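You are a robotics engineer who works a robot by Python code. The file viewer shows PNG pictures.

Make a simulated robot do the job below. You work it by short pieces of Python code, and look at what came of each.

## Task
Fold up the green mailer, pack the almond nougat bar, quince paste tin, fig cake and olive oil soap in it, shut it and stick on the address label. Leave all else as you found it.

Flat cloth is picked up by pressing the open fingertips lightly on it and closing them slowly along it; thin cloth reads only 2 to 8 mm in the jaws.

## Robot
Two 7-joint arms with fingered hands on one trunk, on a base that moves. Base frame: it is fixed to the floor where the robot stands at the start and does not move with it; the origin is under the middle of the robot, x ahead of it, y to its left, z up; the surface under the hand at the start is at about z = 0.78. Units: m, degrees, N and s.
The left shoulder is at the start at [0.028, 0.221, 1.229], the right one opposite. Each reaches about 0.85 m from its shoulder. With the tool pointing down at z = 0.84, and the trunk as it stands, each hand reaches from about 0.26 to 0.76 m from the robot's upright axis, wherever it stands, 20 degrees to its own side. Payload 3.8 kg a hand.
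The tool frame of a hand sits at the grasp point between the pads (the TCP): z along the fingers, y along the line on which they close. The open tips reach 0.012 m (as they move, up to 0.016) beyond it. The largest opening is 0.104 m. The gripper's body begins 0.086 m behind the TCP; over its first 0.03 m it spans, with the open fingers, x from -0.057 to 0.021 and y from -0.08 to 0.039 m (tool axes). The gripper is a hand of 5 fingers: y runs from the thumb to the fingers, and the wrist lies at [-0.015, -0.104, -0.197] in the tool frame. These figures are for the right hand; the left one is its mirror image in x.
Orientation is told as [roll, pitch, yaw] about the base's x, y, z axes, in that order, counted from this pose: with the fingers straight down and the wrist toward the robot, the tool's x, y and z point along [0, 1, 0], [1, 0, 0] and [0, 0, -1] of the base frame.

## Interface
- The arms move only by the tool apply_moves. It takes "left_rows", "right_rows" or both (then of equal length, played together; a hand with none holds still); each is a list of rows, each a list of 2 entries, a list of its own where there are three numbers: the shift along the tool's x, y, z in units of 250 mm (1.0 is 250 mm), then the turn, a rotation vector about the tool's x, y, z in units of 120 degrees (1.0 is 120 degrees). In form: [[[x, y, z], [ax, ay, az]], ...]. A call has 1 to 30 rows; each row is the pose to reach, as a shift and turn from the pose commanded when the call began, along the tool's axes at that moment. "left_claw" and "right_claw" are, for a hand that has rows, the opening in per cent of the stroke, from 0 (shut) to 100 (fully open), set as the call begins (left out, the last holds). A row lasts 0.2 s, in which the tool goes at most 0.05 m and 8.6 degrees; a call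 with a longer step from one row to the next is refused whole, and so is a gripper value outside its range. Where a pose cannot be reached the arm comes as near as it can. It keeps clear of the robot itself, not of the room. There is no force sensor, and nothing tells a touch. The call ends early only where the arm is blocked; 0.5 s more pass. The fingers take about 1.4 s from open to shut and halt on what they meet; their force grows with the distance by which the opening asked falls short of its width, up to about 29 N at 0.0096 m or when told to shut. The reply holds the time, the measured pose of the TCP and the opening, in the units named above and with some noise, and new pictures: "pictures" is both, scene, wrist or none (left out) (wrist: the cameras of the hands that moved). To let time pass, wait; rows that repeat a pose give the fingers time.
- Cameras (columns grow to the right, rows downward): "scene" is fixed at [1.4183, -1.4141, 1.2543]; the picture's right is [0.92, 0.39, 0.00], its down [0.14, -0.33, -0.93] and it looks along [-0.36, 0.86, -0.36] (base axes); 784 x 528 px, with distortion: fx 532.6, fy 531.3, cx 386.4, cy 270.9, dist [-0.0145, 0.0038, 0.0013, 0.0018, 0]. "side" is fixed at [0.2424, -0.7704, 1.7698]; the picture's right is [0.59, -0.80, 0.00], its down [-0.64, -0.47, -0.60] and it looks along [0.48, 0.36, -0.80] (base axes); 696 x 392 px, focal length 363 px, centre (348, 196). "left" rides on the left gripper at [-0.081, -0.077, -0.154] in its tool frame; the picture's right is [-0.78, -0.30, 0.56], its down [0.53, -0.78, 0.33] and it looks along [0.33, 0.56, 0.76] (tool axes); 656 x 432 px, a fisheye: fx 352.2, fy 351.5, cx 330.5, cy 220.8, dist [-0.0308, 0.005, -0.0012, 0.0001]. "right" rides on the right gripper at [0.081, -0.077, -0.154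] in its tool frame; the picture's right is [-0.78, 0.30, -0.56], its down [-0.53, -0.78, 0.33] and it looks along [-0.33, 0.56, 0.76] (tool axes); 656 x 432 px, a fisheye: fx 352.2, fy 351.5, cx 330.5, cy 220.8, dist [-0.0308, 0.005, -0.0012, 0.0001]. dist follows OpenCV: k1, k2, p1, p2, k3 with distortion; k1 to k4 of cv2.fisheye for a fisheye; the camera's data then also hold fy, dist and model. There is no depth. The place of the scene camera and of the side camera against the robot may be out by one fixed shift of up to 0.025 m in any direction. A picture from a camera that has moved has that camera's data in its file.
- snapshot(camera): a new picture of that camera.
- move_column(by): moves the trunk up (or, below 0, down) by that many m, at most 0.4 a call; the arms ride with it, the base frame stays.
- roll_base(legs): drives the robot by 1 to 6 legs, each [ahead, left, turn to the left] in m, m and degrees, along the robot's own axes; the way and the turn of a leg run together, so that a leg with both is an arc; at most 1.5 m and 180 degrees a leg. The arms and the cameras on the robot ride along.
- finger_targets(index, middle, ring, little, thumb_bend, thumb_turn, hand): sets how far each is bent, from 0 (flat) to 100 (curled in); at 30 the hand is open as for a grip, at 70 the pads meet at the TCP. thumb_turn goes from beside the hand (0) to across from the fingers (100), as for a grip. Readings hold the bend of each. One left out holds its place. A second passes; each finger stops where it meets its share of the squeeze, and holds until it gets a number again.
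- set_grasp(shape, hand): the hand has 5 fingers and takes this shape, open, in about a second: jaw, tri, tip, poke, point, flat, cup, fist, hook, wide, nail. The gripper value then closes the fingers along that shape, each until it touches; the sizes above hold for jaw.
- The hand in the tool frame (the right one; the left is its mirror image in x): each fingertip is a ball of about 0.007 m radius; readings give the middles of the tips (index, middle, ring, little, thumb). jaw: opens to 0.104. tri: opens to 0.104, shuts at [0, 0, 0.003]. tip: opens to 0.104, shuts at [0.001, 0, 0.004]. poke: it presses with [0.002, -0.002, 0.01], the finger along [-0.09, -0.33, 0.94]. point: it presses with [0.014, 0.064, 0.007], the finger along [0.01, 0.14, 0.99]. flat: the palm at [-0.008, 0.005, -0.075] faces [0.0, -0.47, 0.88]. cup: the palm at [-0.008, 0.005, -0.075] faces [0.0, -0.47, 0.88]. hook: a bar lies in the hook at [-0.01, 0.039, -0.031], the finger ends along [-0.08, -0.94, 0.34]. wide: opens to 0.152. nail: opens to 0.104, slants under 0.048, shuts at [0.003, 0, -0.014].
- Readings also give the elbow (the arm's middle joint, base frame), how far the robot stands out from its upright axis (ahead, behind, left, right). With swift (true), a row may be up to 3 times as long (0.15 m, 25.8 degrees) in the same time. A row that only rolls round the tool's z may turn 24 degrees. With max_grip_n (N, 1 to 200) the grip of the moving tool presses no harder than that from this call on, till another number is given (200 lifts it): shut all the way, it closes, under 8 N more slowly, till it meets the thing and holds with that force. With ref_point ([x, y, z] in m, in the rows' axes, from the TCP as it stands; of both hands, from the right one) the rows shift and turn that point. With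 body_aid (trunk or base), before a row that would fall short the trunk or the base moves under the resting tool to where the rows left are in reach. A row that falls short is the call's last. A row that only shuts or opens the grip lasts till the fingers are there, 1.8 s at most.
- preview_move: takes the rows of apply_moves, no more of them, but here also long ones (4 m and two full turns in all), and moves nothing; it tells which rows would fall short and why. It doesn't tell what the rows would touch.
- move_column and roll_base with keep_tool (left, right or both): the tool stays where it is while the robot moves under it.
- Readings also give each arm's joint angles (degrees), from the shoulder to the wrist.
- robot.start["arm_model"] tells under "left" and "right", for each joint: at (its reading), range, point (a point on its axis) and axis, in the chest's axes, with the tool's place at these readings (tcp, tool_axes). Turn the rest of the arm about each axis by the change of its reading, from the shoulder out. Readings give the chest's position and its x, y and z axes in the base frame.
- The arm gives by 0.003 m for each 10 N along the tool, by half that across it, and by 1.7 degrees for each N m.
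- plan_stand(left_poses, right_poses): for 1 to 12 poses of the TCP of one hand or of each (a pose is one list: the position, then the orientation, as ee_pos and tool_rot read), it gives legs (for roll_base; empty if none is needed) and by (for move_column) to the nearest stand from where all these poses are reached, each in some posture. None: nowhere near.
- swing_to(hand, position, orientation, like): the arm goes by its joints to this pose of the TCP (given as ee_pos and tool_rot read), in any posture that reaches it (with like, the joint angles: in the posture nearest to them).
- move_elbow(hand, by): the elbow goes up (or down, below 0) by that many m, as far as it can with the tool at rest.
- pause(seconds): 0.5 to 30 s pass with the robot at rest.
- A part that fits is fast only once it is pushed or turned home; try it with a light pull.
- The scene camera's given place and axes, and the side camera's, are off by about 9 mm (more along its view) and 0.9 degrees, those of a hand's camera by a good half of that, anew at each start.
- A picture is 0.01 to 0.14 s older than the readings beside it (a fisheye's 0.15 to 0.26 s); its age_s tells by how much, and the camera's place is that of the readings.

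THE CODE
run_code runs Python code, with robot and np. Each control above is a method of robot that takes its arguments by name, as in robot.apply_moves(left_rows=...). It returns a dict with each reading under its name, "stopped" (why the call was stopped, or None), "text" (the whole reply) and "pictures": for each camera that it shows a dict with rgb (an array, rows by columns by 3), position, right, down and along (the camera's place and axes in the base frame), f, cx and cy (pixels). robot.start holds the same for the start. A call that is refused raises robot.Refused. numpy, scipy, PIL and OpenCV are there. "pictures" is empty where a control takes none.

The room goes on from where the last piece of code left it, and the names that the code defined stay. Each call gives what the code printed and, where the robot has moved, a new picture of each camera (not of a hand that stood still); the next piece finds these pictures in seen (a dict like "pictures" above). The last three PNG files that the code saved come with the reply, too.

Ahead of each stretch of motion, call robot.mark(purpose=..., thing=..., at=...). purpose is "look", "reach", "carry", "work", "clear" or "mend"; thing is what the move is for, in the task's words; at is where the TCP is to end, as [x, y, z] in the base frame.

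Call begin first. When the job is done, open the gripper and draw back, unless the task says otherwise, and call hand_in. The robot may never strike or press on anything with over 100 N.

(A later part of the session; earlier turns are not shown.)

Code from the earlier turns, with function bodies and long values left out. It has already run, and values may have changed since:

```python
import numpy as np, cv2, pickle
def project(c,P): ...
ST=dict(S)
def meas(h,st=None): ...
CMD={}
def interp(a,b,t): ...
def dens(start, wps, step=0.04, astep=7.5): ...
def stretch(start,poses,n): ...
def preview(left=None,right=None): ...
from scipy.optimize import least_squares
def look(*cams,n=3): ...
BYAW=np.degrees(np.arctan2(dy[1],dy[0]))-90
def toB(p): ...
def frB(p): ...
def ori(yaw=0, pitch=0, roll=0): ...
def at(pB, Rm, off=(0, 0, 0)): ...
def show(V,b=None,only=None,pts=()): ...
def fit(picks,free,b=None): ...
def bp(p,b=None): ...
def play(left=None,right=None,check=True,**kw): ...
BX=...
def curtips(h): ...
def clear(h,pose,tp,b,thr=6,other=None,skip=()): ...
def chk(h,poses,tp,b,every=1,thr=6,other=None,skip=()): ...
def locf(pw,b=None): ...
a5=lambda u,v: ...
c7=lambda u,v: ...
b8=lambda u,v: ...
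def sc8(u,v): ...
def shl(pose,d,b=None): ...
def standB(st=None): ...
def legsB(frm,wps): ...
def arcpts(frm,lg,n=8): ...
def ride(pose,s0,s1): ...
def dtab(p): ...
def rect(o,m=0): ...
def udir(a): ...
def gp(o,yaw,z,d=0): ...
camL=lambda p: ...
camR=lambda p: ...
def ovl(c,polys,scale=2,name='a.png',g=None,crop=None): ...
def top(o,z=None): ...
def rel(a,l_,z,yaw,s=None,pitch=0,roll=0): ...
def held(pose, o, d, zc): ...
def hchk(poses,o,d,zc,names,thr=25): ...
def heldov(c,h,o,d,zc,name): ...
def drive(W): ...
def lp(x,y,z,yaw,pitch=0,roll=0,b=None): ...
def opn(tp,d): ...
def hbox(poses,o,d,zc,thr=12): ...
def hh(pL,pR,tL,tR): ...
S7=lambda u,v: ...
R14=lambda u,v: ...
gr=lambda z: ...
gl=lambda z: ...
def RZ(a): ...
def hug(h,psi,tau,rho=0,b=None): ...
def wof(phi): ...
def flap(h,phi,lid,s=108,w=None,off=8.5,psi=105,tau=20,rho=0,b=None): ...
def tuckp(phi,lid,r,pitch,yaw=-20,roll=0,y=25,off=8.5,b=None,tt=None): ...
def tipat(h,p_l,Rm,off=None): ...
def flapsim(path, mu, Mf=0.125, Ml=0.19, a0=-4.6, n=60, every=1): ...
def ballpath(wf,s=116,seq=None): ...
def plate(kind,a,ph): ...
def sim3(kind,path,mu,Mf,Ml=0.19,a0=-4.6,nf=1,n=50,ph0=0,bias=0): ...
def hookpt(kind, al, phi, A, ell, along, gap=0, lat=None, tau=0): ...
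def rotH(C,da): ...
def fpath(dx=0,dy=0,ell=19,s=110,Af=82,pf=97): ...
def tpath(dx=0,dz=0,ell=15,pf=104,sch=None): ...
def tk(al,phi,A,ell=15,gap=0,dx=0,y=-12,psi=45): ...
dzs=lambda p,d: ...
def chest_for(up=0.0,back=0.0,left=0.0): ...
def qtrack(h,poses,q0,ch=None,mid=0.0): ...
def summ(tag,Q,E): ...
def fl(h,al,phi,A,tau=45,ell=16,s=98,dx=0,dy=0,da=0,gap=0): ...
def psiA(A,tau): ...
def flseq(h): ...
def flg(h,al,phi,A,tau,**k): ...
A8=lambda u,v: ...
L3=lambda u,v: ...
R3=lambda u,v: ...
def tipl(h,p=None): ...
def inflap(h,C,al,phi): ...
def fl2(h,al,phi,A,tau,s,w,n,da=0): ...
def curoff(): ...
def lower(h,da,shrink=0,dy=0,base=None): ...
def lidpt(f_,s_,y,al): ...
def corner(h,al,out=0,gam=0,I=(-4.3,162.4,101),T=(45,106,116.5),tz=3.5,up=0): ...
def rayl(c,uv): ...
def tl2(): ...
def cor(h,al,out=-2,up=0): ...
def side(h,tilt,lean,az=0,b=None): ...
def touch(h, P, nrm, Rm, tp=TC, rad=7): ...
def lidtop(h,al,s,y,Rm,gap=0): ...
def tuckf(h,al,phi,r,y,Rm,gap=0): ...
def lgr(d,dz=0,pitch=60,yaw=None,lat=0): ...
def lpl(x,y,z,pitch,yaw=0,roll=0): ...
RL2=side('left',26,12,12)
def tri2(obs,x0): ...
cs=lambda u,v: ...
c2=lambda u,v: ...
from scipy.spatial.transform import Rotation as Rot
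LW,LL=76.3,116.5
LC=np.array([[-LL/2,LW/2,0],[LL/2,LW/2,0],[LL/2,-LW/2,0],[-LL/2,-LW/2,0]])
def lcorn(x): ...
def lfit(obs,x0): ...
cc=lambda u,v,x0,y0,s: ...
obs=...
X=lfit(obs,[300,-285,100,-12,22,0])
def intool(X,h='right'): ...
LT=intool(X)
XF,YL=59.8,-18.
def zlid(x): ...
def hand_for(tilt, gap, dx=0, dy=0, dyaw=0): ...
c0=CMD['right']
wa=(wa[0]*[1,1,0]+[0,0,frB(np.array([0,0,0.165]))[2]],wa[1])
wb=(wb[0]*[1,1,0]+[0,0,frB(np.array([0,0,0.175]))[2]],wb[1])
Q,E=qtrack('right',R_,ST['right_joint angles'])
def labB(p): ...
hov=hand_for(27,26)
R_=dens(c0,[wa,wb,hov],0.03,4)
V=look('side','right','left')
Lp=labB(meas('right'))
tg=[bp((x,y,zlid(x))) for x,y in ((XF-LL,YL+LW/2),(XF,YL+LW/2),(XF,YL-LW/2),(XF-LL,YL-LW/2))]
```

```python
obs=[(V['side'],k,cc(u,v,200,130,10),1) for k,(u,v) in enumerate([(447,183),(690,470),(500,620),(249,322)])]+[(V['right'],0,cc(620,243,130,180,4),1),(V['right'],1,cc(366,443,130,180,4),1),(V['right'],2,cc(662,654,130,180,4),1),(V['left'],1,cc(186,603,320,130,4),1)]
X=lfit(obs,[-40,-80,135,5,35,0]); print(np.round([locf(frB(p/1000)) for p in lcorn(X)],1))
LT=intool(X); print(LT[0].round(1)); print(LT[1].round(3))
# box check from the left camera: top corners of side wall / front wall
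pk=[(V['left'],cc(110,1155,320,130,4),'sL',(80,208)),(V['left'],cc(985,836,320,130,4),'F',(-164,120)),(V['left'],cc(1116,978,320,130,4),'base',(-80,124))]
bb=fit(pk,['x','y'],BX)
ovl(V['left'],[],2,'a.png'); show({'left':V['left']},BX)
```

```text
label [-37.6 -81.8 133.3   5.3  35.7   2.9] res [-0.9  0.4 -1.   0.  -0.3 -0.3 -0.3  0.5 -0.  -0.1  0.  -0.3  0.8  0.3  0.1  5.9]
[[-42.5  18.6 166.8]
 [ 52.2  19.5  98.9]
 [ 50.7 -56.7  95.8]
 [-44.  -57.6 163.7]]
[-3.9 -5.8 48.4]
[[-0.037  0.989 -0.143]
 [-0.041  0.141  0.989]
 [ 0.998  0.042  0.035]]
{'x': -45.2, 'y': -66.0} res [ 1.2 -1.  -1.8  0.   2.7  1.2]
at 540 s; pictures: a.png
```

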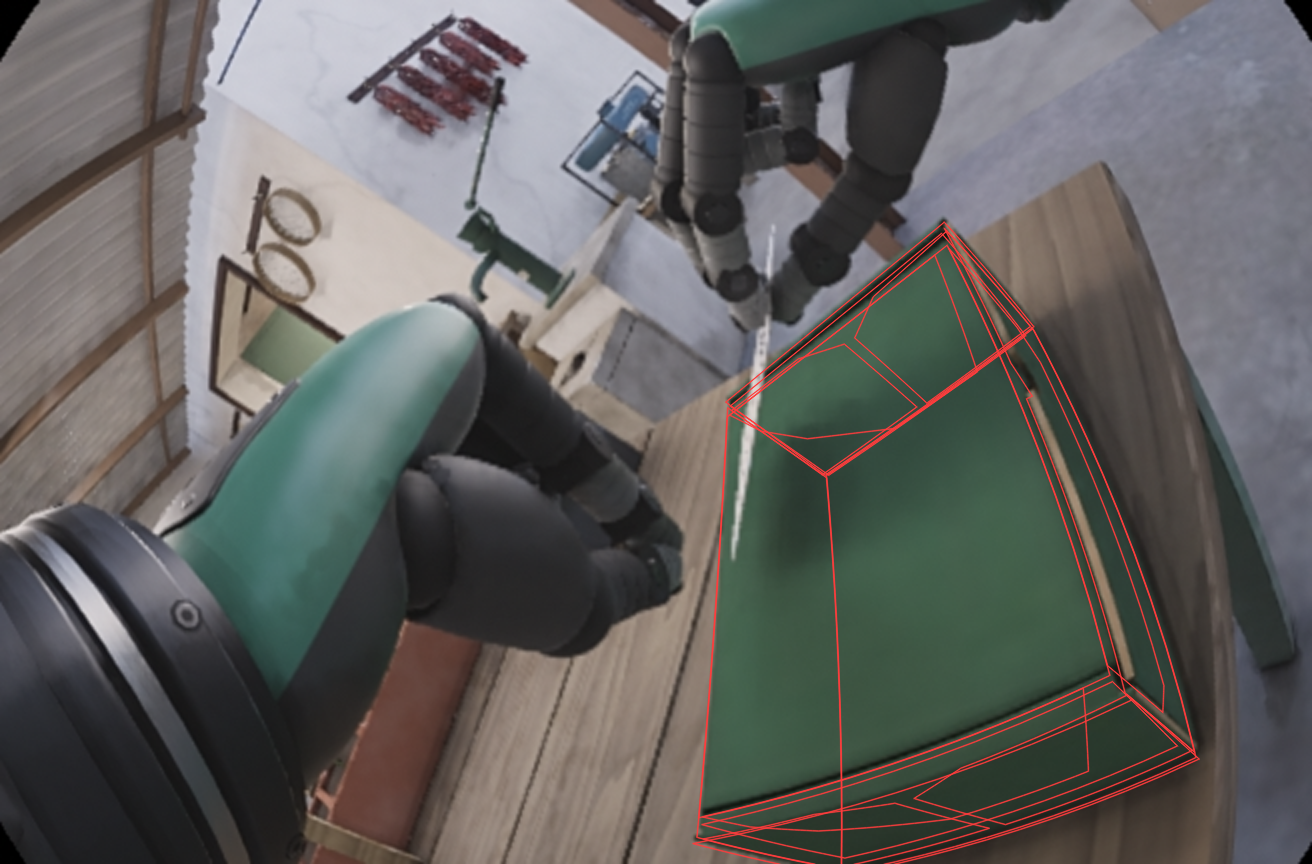

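```python
XF=59.3
pin_t=np.array([0,-1.2,2.6]); pin_l=LT[1].T@(pin_t-LT[0]); print('pinch in label',pin_l.round(1))
def lay(tilt,gap,htilt):
    Rl=Rot.from_euler('ZYX',[BX['yaw'],tilt,0],degrees=True).as_matrix()
    far=np.array(bp((XF,YL,zlid(XF)+gap))); cen=far-Rl@np.array([LL/2,0,0]); P=cen+Rl@pin_l
    RB=Rot.from_euler('ZYX',[BX['yaw'],htilt,0],degrees=True).as_matrix()@LT[1].T
    return (frB((P-RB@pin_t)/1000),RZ(BYAW)@RB)
seq=[(34,6,34),(32,1.5,32),(29,0,30.5),(25,0,29),(21.5,0,28),(18,0,27)]
R_=[lay(*s) for s in seq]
print([np.round(locf(p[0]),1).tolist() for p in R_]); print(np.round(RZ(-BYAW-BX['yaw'])@R_[-1][1],2))
T14=curtips('right').copy(); T14[0,1]+=7; T14[1,1]+=7; T14[4,1]-=7
print(clear('right',R_[-1],curtips('right'),BX,20)); print(clear('right',R_[-1],T14,BX,20))
def pinL(tilt,r,gap,y=YL):
    t=np.radians(tilt); n=np.array([np.sin(t),0,np.cos(t)])
    return touch('left',np.array([XF,y,zlid(XF)+0.3])+r*np.array([-np.cos(t),0,np.sin(t)])+gap*n,n,RL2,curtips('left'))
hl=pinL(18,13,12)
L_=dens(CMD['left'],[(interp(CMD['left'],hl,0.6)[0]+np.array([0,0,0.012]),RL2),hl],0.025); print(len(L_))
L_=stretch(CMD['left'],L_,len(R_)) if len(L_)<len(R_) else L_
print([round(hh(a,b_,curtips('left'),curtips('right'))) for a,b_ in zip(L_,R_)],[np.round(locf(p[0])).tolist() for p in L_])
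print(clear('left',pinL(18,13,0),curtips('left'),BX,12))
print(preview(left=L_,right=R_)[:60])
```

```text
pinch in label [-46.    2.5   2.4]
[[-27.4, -15.4, 153.3], [-29.5, -15.4, 145.7], [-32.5, -15.4, 139.5], [-36.0, -15.4, 133.1], [-38.7, -15.4, 127.2], [-41.0, -15.4, 121.2]]
[[-0.1   0.41  0.91]
 [ 0.99  0.14  0.04]
 [-0.11  0.9  -0.42]]
{'thumb2/F': 16, 'thumb2/lid': 18, 'thumb2/tuck': 19}
{'thumb2/F': 13, 'thumb2/lid': 14, 'thumb2/tuck': 16, 'thumbT/lid': 19, 'thumb1/F': 20}
5
[51, 49, 50, 54, 59, 63] [[21.0, 56.0, 157.0], [28.0, 42.0, 152.0], [34.0, 28.0, 146.0], [41.0, 14.0, 137.0], [47.0, -0.0, 124.0], [54.0, -14.0, 110.0]]
{'thumbT/lid': 4, 'indexT/lid': 5, 'thumb2/lid': 6, 'index2/lid': 12}
every row is in reach
left fingertips at the last pose, as n
at 540 s; pictures: scene, side
```

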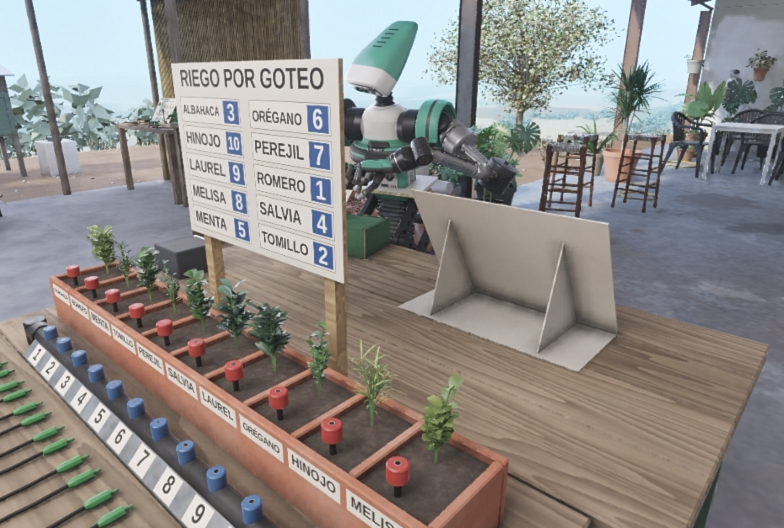

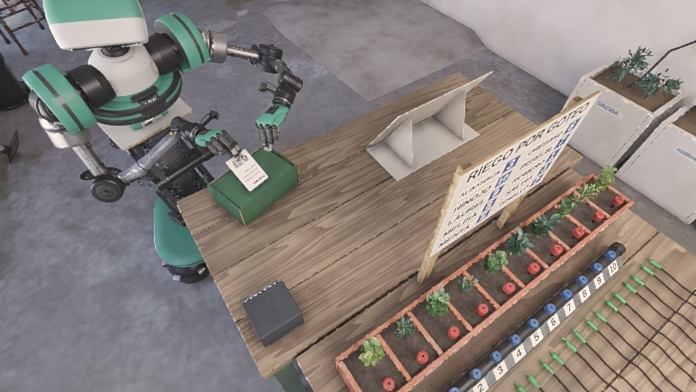

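```python
seq=[(34,6,34),(32,1.5,32),(29,-0.5,30.5),(25,-1,29),(21,-1,27.5),(17.5,-1,26.5),(14.5,-1,26)]
R_=[lay(*s) for s in seq]; print(clear('right',R_[-1],T14,BX,20))
hl=pinL(14.5,13,12)
L_=dens(CMD['left'],[(interp(CMD['left'],hl,0.6)[0]+np.array([0,0,0.012]),RL2),hl],0.025); L_=stretch(CMD['left'],L_,len(R_))
robot.mark(purpose='carry',thing='address label',at=[float(v) for v in R_[-1][0]])
r=play(left=L_,right=R_,max_grip_n=8)
print(curtips('right')[[0,1,4]]); tl2()
V=look('side','right','left')
ovl(V['right'],[tg],4,'a.png',crop=(130,180,430,432)); ovl(V['side'],[tg],10,'b.png',crop=(200,130,310,235)); ovl(V['left'],[tg],4,'c.png',crop=(250,100,550,402))
```

```text
{'thumb2/F': 5, 'thumb2/lid': 7, 'thumb2/tuck': 8, 'thumbT/lid': 12, 'thumb1/F': 15, 'thumb1/lid': 20, 'thumb1/tuck': 20}
left t=542.0 pos [ 0.662  -0.1127  0.8937] err mm [-0.8  0.1  2.6] ang 0.4 w 0.0003 q [50.5, 41.5, -36.4, 100.2, 93.8, -55.3, -54.3]
right t=542.0 pos [ 0.6756 -0.0203  0.8942] err mm [-1.   1.1 -0.9] ang 0.2 w 0.0005 q [21.1, 16.2, -65.3, 117.0, -79.2, -58.9, 72.7]
[[ 8.   5.   3.5]
 [-8.   1.7  1.8]
 [-0.3 -7.   2.7]]
left [[48.6, -30.7, 110.5], [50.9, -20.8, 108.4]]
right [[-39.6, -7.7, 115.4], [-44.3, -17.6, 105.8]]
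at 543 s; pictures: scene, right, left, side, a.png, b.png, c.png
```

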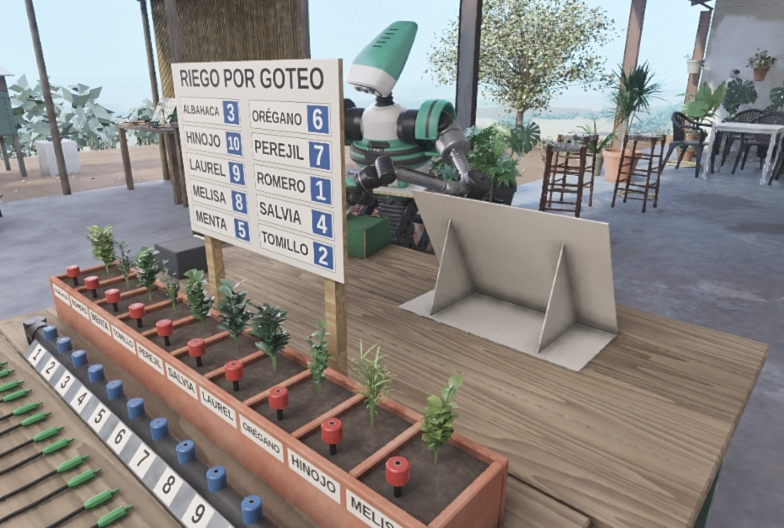

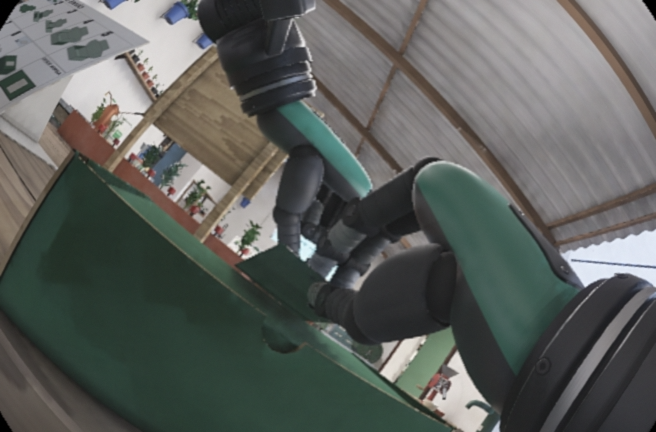

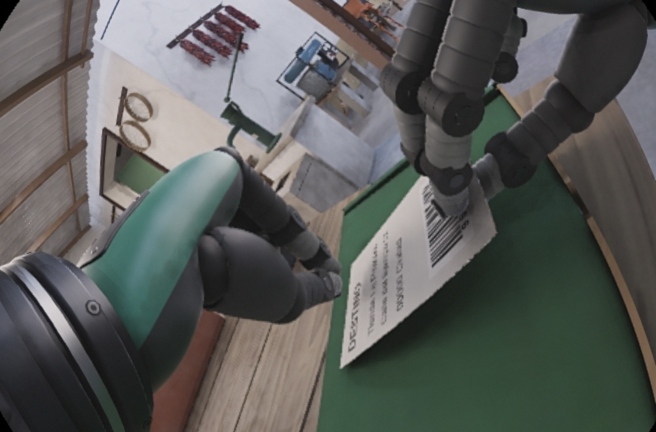

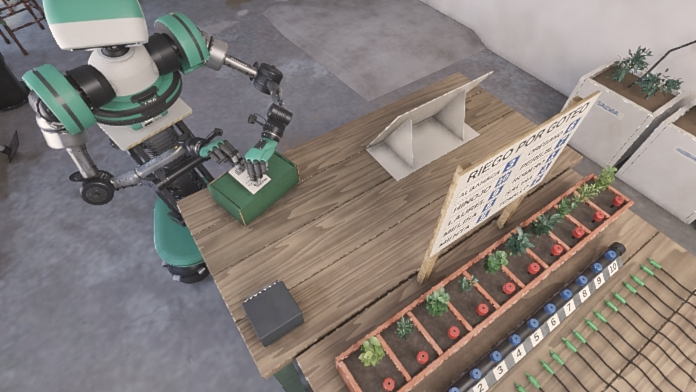

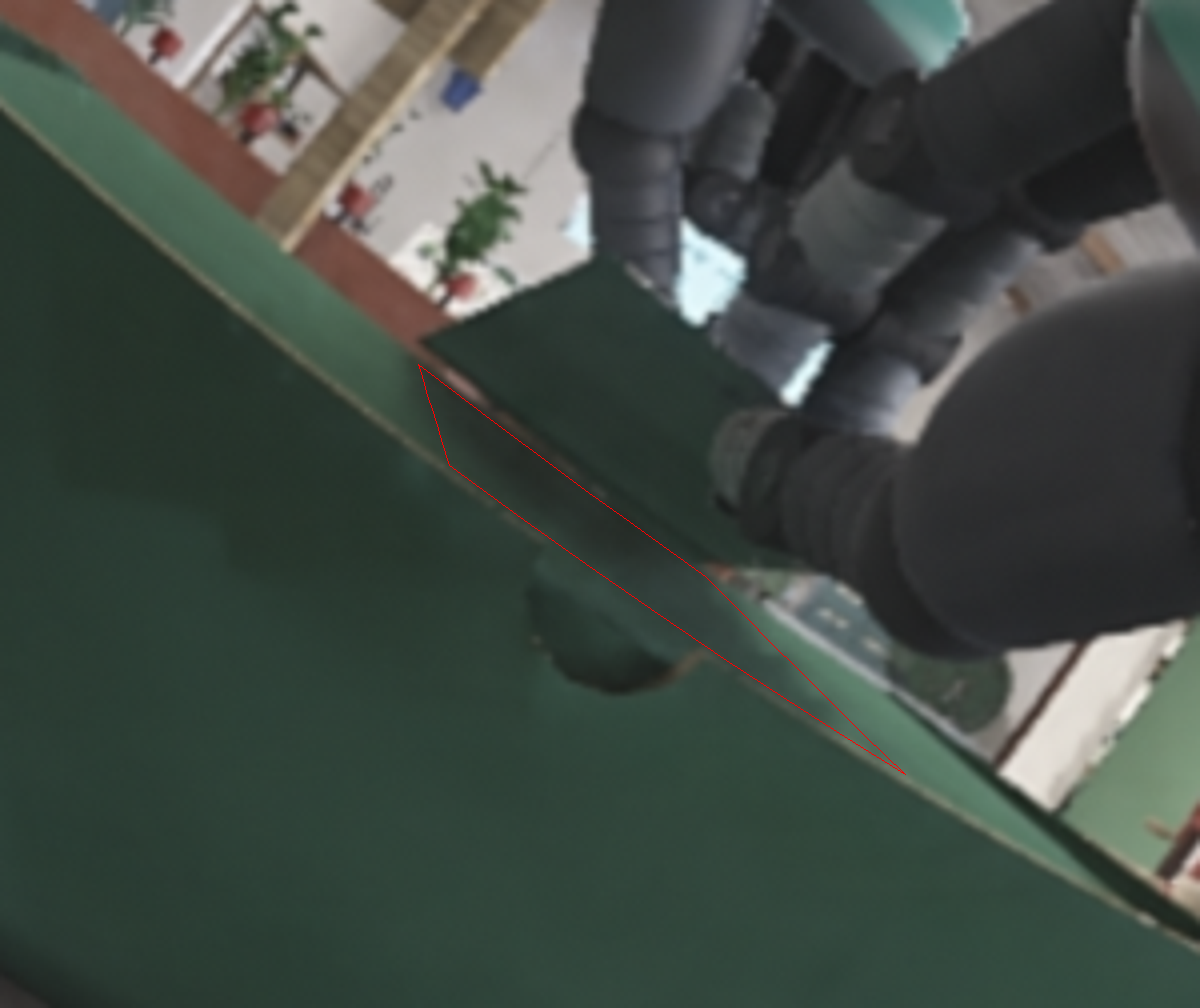

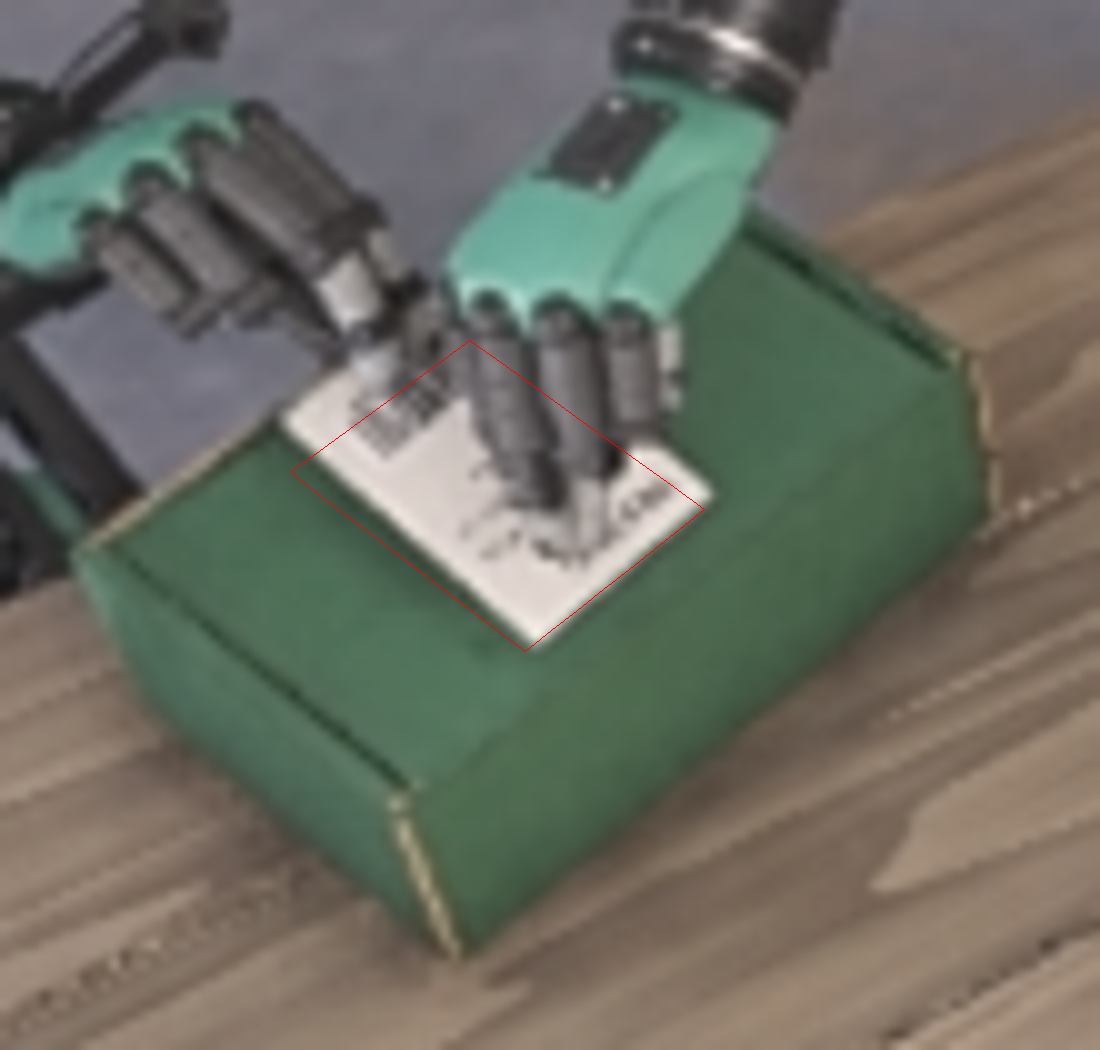

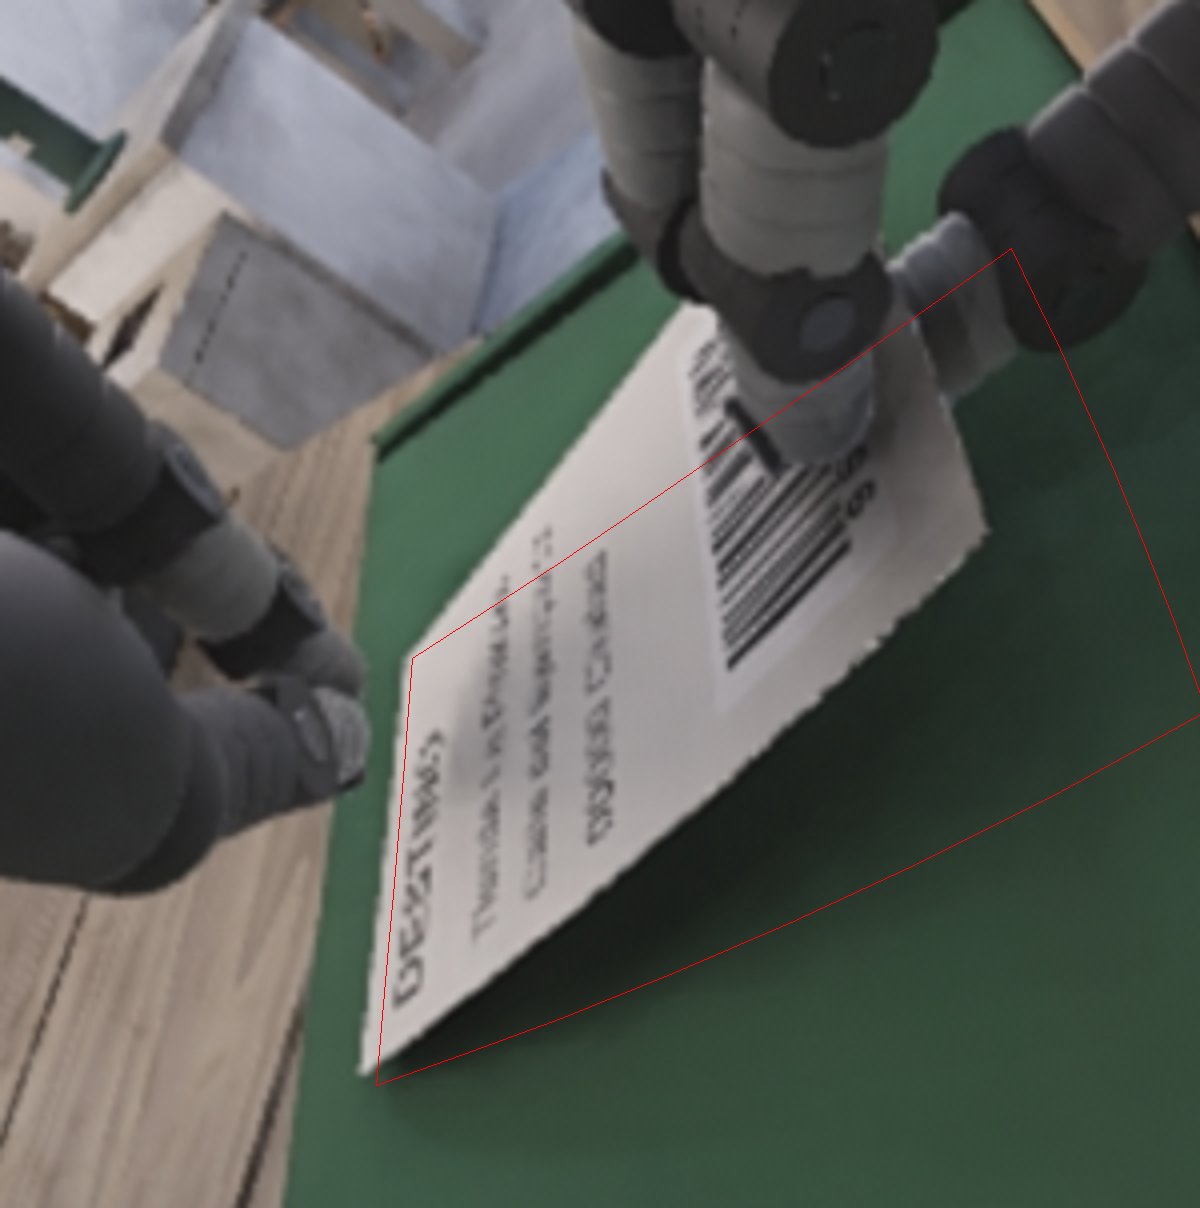

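```python
obs=[(V['side'],1,cc(714,494,200,130,10),1),(V['side'],2,cc(536,646,200,130,10),1),(V['side'],3,cc(283,415,200,130,10),1),(V['left'],1,cc(362,1074,250,100,4),.5),(V['left'],2,cc(408,655,250,100,4),.5),(V['left'],0,cc(988,530,250,100,4),.5),(V['right'],1,cc(420,341,130,180,4),.7),(V['right'],0,cc(607,255,130,180,4),.7)]
X=lfit(obs,[-40,-80,100,5,15,0]); LCl=np.array([locf(frB(p/1000)) for p in lcorn(X)]); print(LCl.round(1))
```

```text
label [-37.6 -81.2 103.1   6.   14.5   1.9] res [-0.9  0.8 -0.6  0.5 -1.2  0.4 -0.7  1.2 -0.5  1.1  1.3  0.9  0.8  1.5  3.1 -0.6]
[[-52.8  18.4 116.9]
 [ 60.   20.9  87.8]
 [ 61.1 -55.3  85.3]
 [-51.7 -57.9 114.4]]
at 543 s; pictures: none, as the robot has not moved
```

```python
c0=CMD['left']; L_=[shl(c0,(-1,0,-7)),shl(c0,(-2,0,-11)),shl(c0,(-2.5,0,-13))]
robot.mark(purpose='work',thing='address label',at=[float(v) for v in L_[-1][0]])
r=play(left=L_)
tl2(); print(curtips('left')[[0,4]])
V=look('left'); ovl(V['left'],[tg],4,'c.png',crop=(250,100,550,402))
```

```text
left t=544.0 pos [ 0.663  -0.1107  0.8811] err mm [ 0.1 -0.4  3. ] ang 0.4 w 0.0003 q [48.9, 41.7, -36.4, 100.6, 93.6, -54.3, -55.3]
left [[44.9, -29.7, 97.5], [49.4, -21.6, 95.8]]
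right [[-39.7, -7.5, 115.5], [-44.4, -17.4, 105.9]]
[[ 3.7  3.9  4. ]
 [-1.9 -3.6  3.6]]
at 545 s; pictures: scene, left, side, c.png
```

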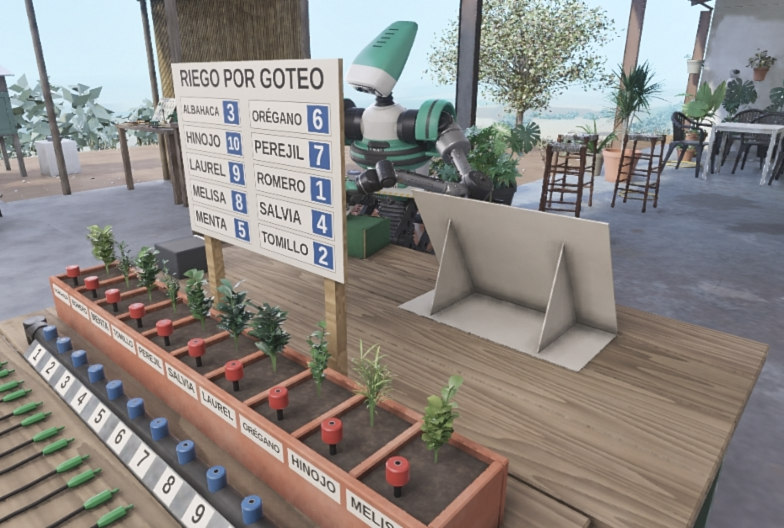

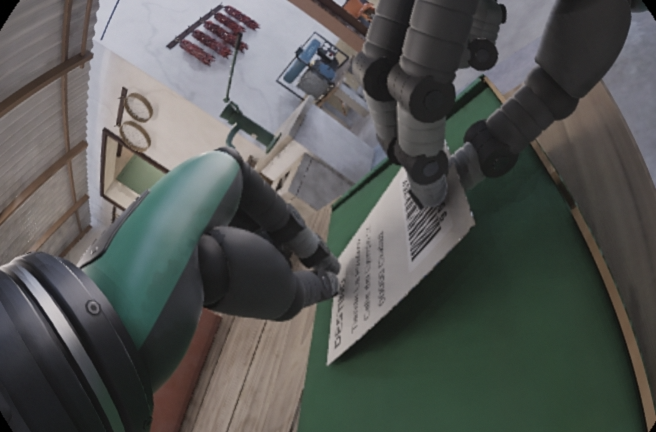

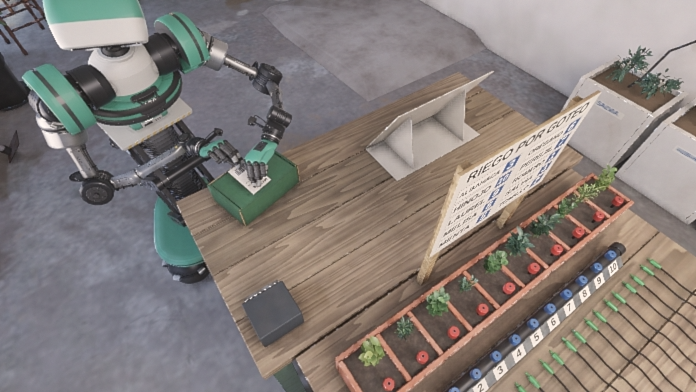

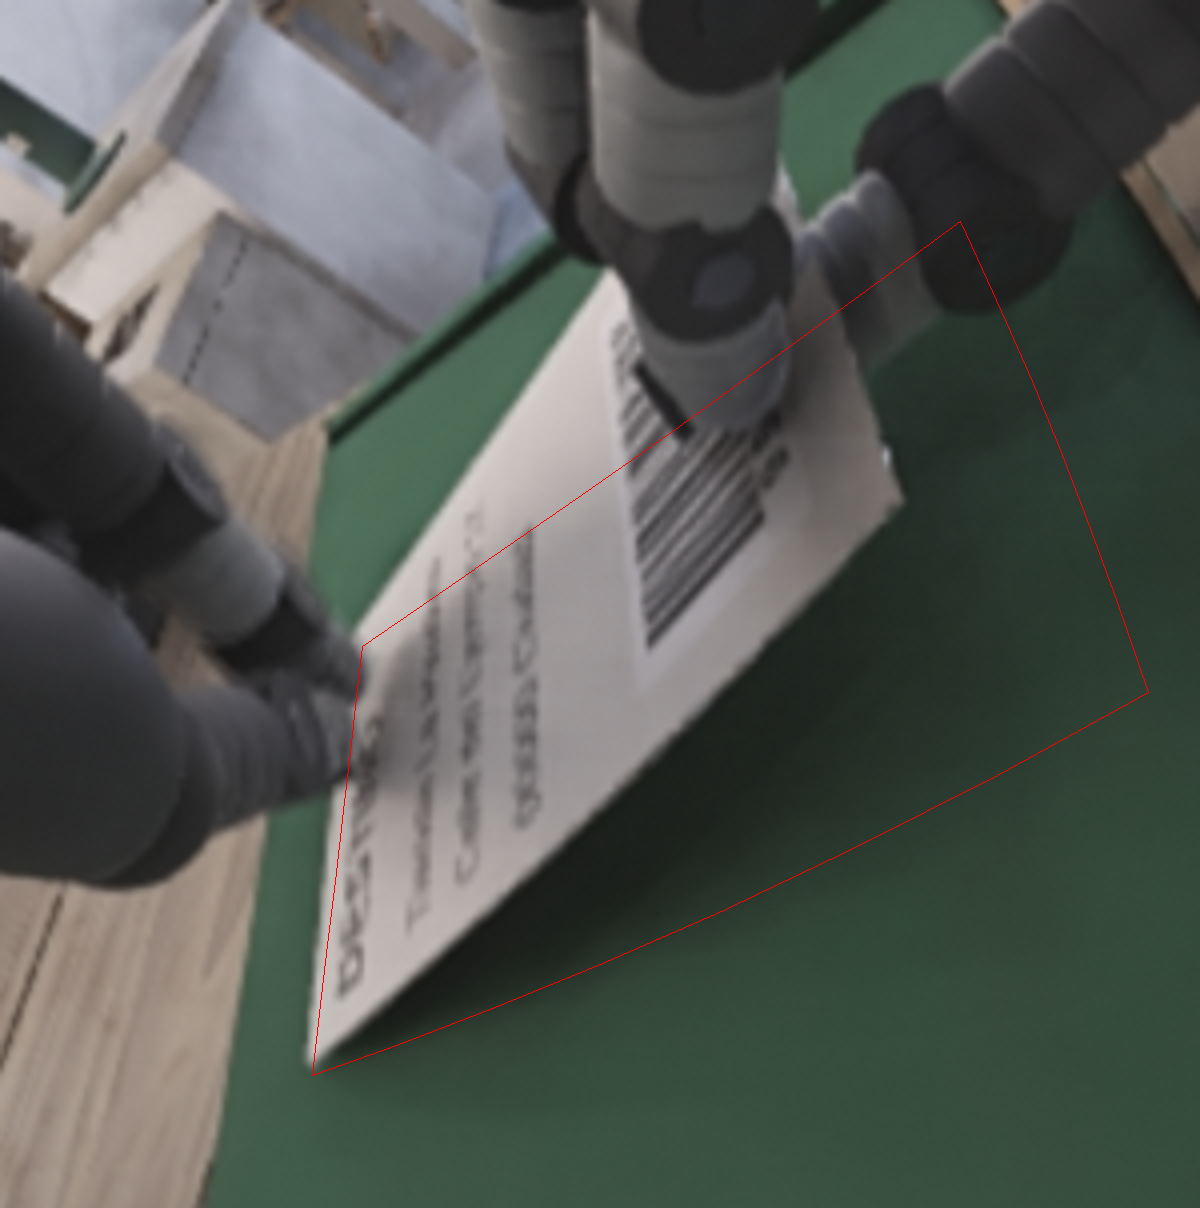

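```python
c0=CMD['right']
R_=[shl(c0,(-5,0,1)),shl(c0,(-12,0,2)),shl(c0,(-21,0,3)),shl(c0,(-31,0,5))]
for p in R_: print(clear('right',p,T14,BX,8))
robot.mark(purpose='clear',thing='address label',at=[float(v) for v in R_[-1][0]])
r=play(right=[c0],rc=14)
print(curtips('right')[[0,1,4]])
cl=CMD['left']
if ST['right_grip_width']>0.006:
    r=play(right=R_,left=[shl(cl,(0,0,-0.6)),shl(cl,(0,0,-1.2)),shl(cl,(0,0,-2)),shl(cl,(0,0,-3))])
tl2()
V=look('side','right','left')
ovl(V['right'],[tg],4,'a.png',crop=(130,180,430,432)); ovl(V['side'],[tg],10,'b.png',crop=(200,130,310,235)); ovl(V['left'],[tg],4,'c.png',crop=(280,100,580,402))
```

```text
{'thumb2/F': 5, 'thumb2/lid': 8, 'thumb2/tuck': 8}
{'thumb2/F': 5}
{}
{}
right t=547.0 pos [ 0.6757 -0.0203  0.8945] err mm [-0.9  1.1 -0.6] ang 0.2 w 0.0158 q [21.1, 16.2, -65.3, 117.0, -79.0, -58.9, 72.6]
[[  7.6  14.1   2.5]
 [ -8.1  14.5   4.4]
 [  0.5 -17.1   3.1]]
left t=548.6 pos [ 0.6619 -0.109   0.879 ] err mm [-1.   1.3  3.9] ang 0.3 w 0.0003 q [49.2, 42.2, -37.4, 100.6, 94.1, -53.4, -55.5]
right t=548.6 pos [0.6784 0.0099 0.9002] err mm [0.1 0.4 0.1] ang 0.3 w 0.016 q [18.0, 17.2, -67.8, 121.0, -81.8, -61.0, 70.8]
left [[44.7, -29.3, 94.9], [50.3, -21.2, 95.2]]
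right [[-65.8, -5.2, 129.8], [-78.4, -17.1, 102.4]]
at 549 s; pictures: scene, right, side, a.png, b.png, c.png
```

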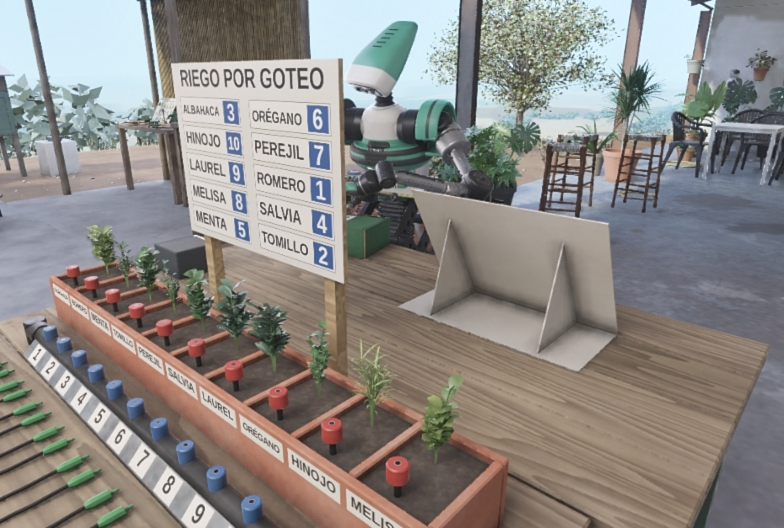

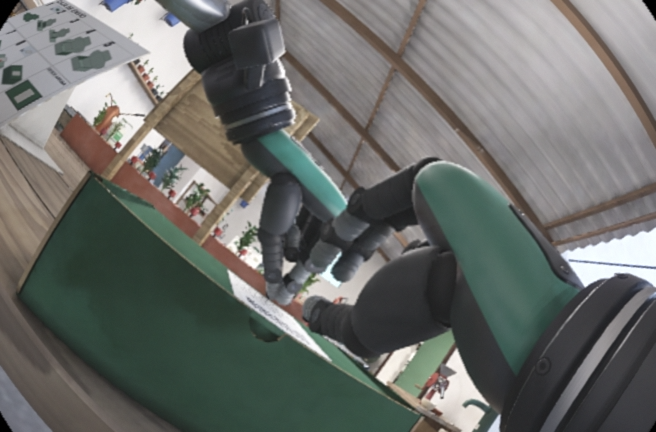

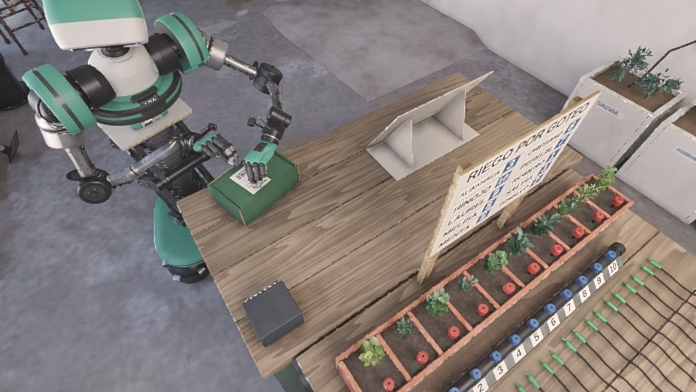

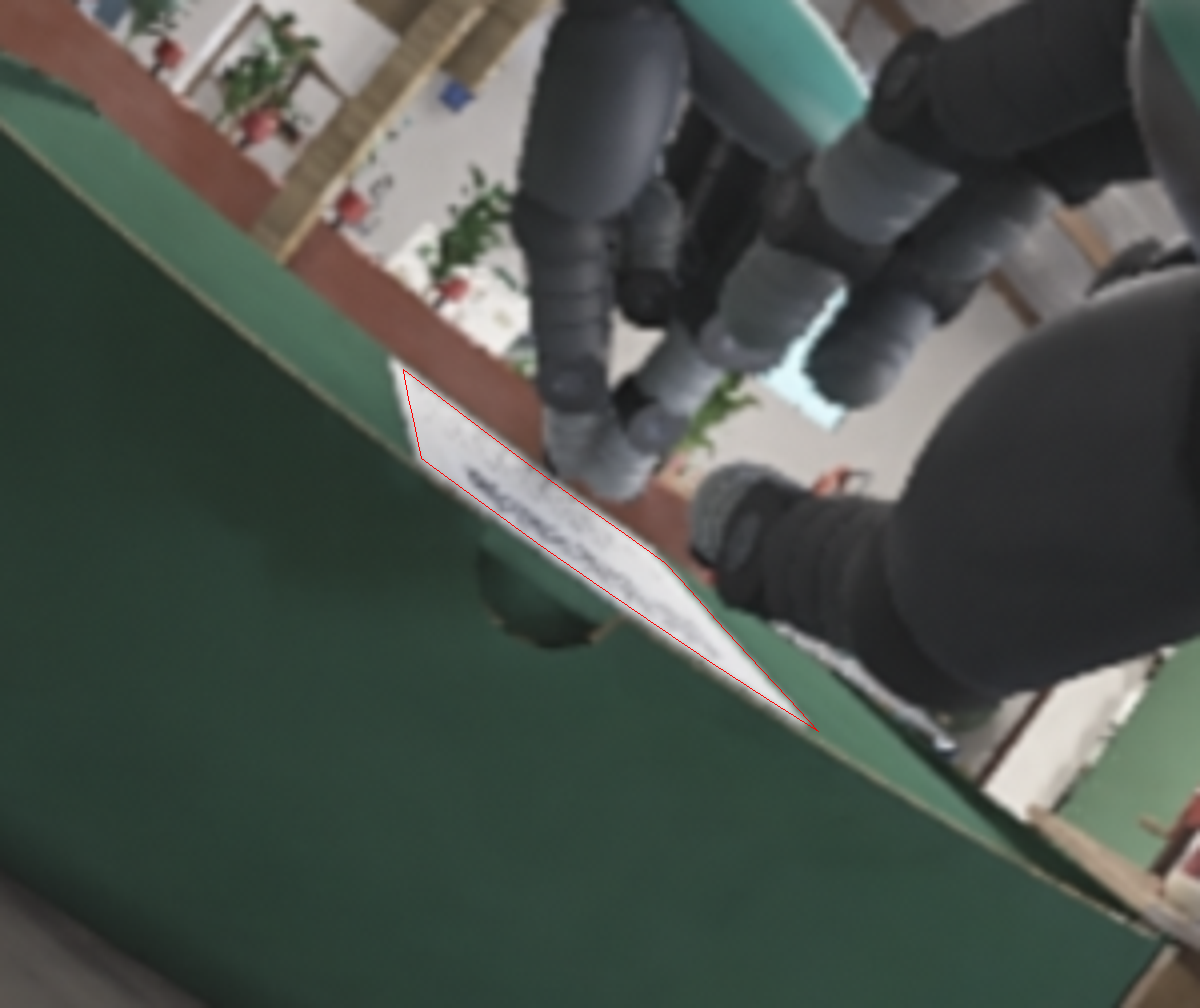

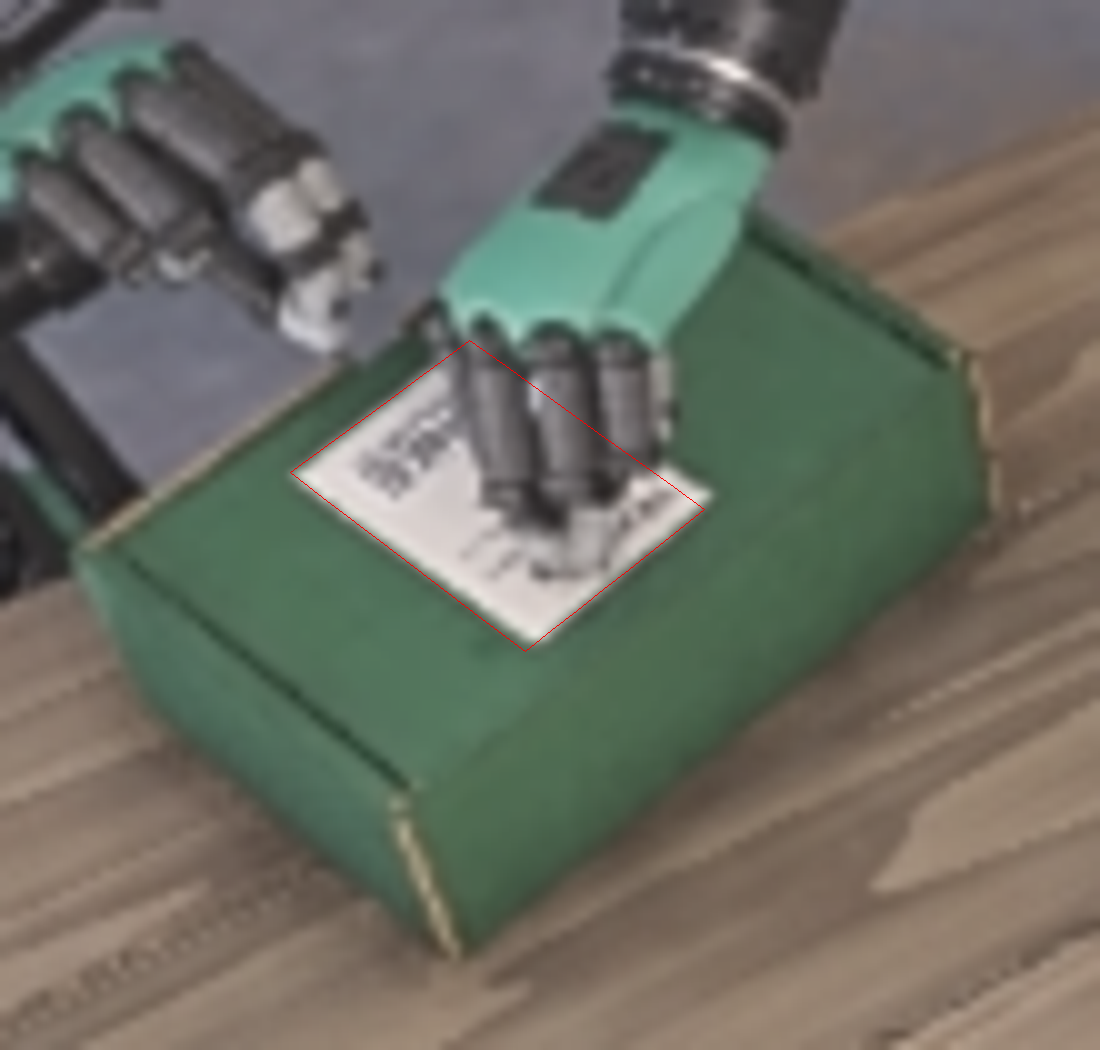

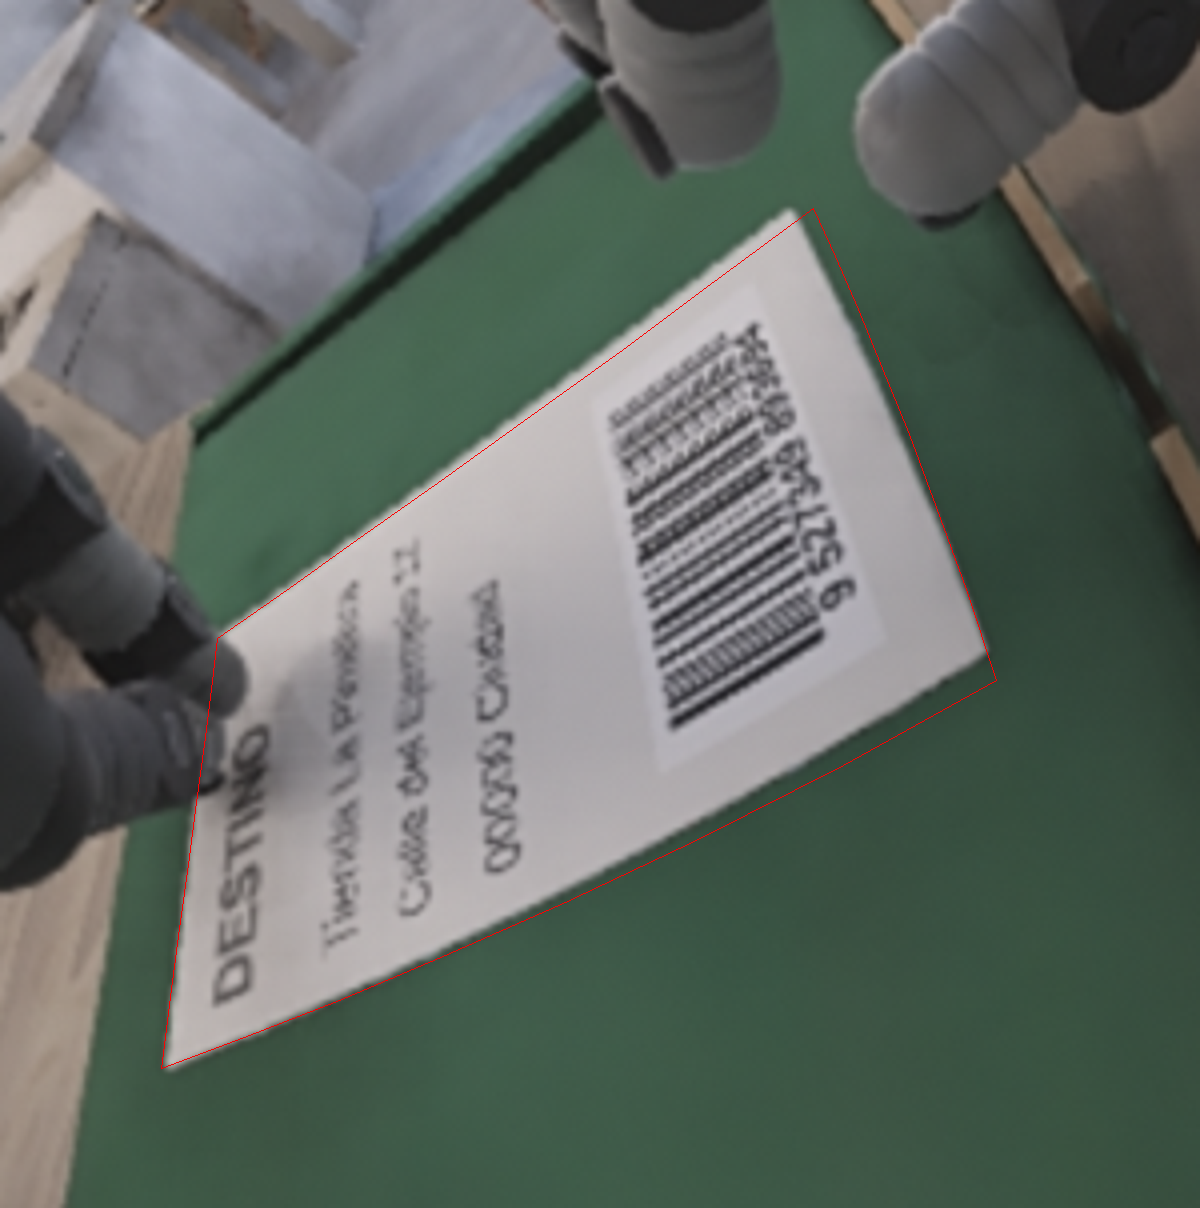

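```python
cR=CMD['right']; cL=CMD['left']
restR=at(bp((35,-200,175)),ori(BX['yaw']+8,58,0))
R_=dens(cR,[shl(cR,(4,-45,32)),restR],0.035,5); print(len(R_))
Q,E=qtrack('right',R_,ST['right_joint angles']); summ('R',Q,E)
TRo=curtips('right'); TRo[0,1]=TRo[1,1]=40; TRo[4,1]=-40
chk('right',R_[1:],TRo,BX,thr=12,skip=('label',))
print([round(hh(cL,p,curtips('left'),TRo)) for p in R_])
print(preview(right=R_)[:50])
for x in (0,-42):
    p=shl(cL,(x-47.5,7,-5)); print(x,clear('left',p,curtips('left'),BX,6),round(hh(p,restR,curtips('left'),TRo)))
Q,E=qtrack('left',[shl(cL,(x-47.5,7,-5)) for x in (40,20,0,-20,-42)],ST['left_joint angles']); summ('L',Q,E)
```

```text
8
R err 0.000 q4max 135 q5 -78..-34 q6 -60..-46 q7 66..72 maxstep 6
[50, 55, 56, 66, 83, 100, 120, 142]
every row is in reach
right fingertips at the last
0 {'thumbT/lid': -4, 'indexT/lid': -4, 'thumb2/lid': -2, 'index2/lid': 3} 149
-42 {'thumbT/lid': -3, 'indexT/lid': -3, 'thumb2/lid': -1, 'index2/lid': 4} 123
L err 0.000 q4max 120 q5 92..95 q6 -53..-45 q7 -56..-49 maxstep 4
at 549 s; pictures: scene, side
```

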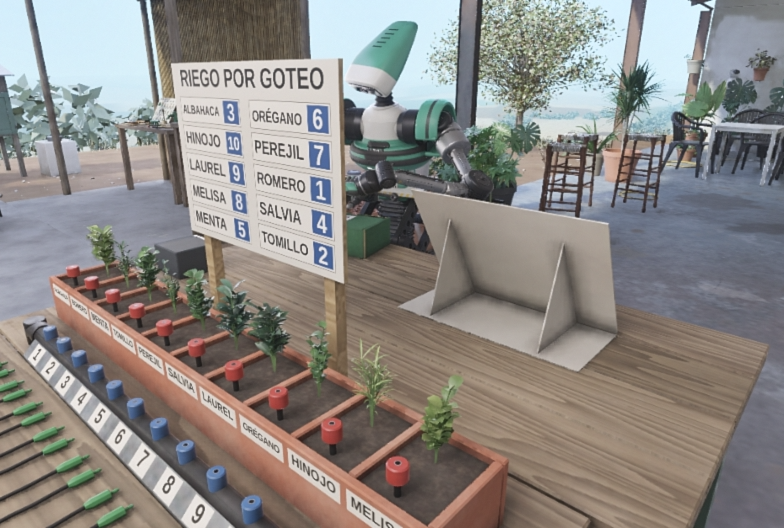

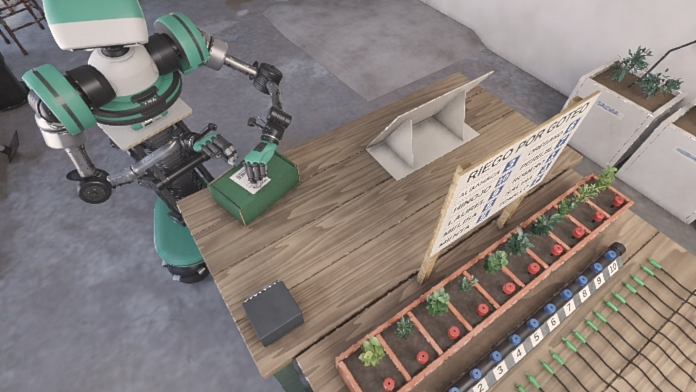

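```python
L_=[shl(cL,(0,0,-d)) for d in (1.5,3,4.5,6)]
robot.mark(purpose='work',thing='address label',at=[float(v) for v in L_[-1][0]])
r=play(left=L_,right=R_,pad='end')
tl2(); print(curtips('left')[[0,4]])
V=look('side','right','left')
ovl(V['right'],[tg],2,'a.png'); ovl(V['left'],[tg],4,'c.png',crop=(280,100,580,402))
```

```text
left t=551.8 pos [ 0.6616 -0.1079  0.876 ] err mm [-1.3  2.4  6.9] ang 0.6 w 0.0003 q [48.6, 42.3, -37.3, 100.7, 94.1, -53.1, -56.1]
right t=551.8 pos [ 0.4883 -0.0884  0.955 ] err mm [0.5 0.3 1. ] ang 0.3 w 0.016 q [24.7, 46.6, -37.8, 132.7, -35.2, -46.7, 73.3]
left [[44.5, -31.9, 93.1], [51.0, -23.9, 94.1]]
right [[44.3, -190.1, 184.2], [28.3, -199.9, 157.8]]
[[ 1.5  5.   4.3]
 [-6.6 -1.1  2.1]]
at 554 s; pictures: scene, right, side, a.png, c.png
```

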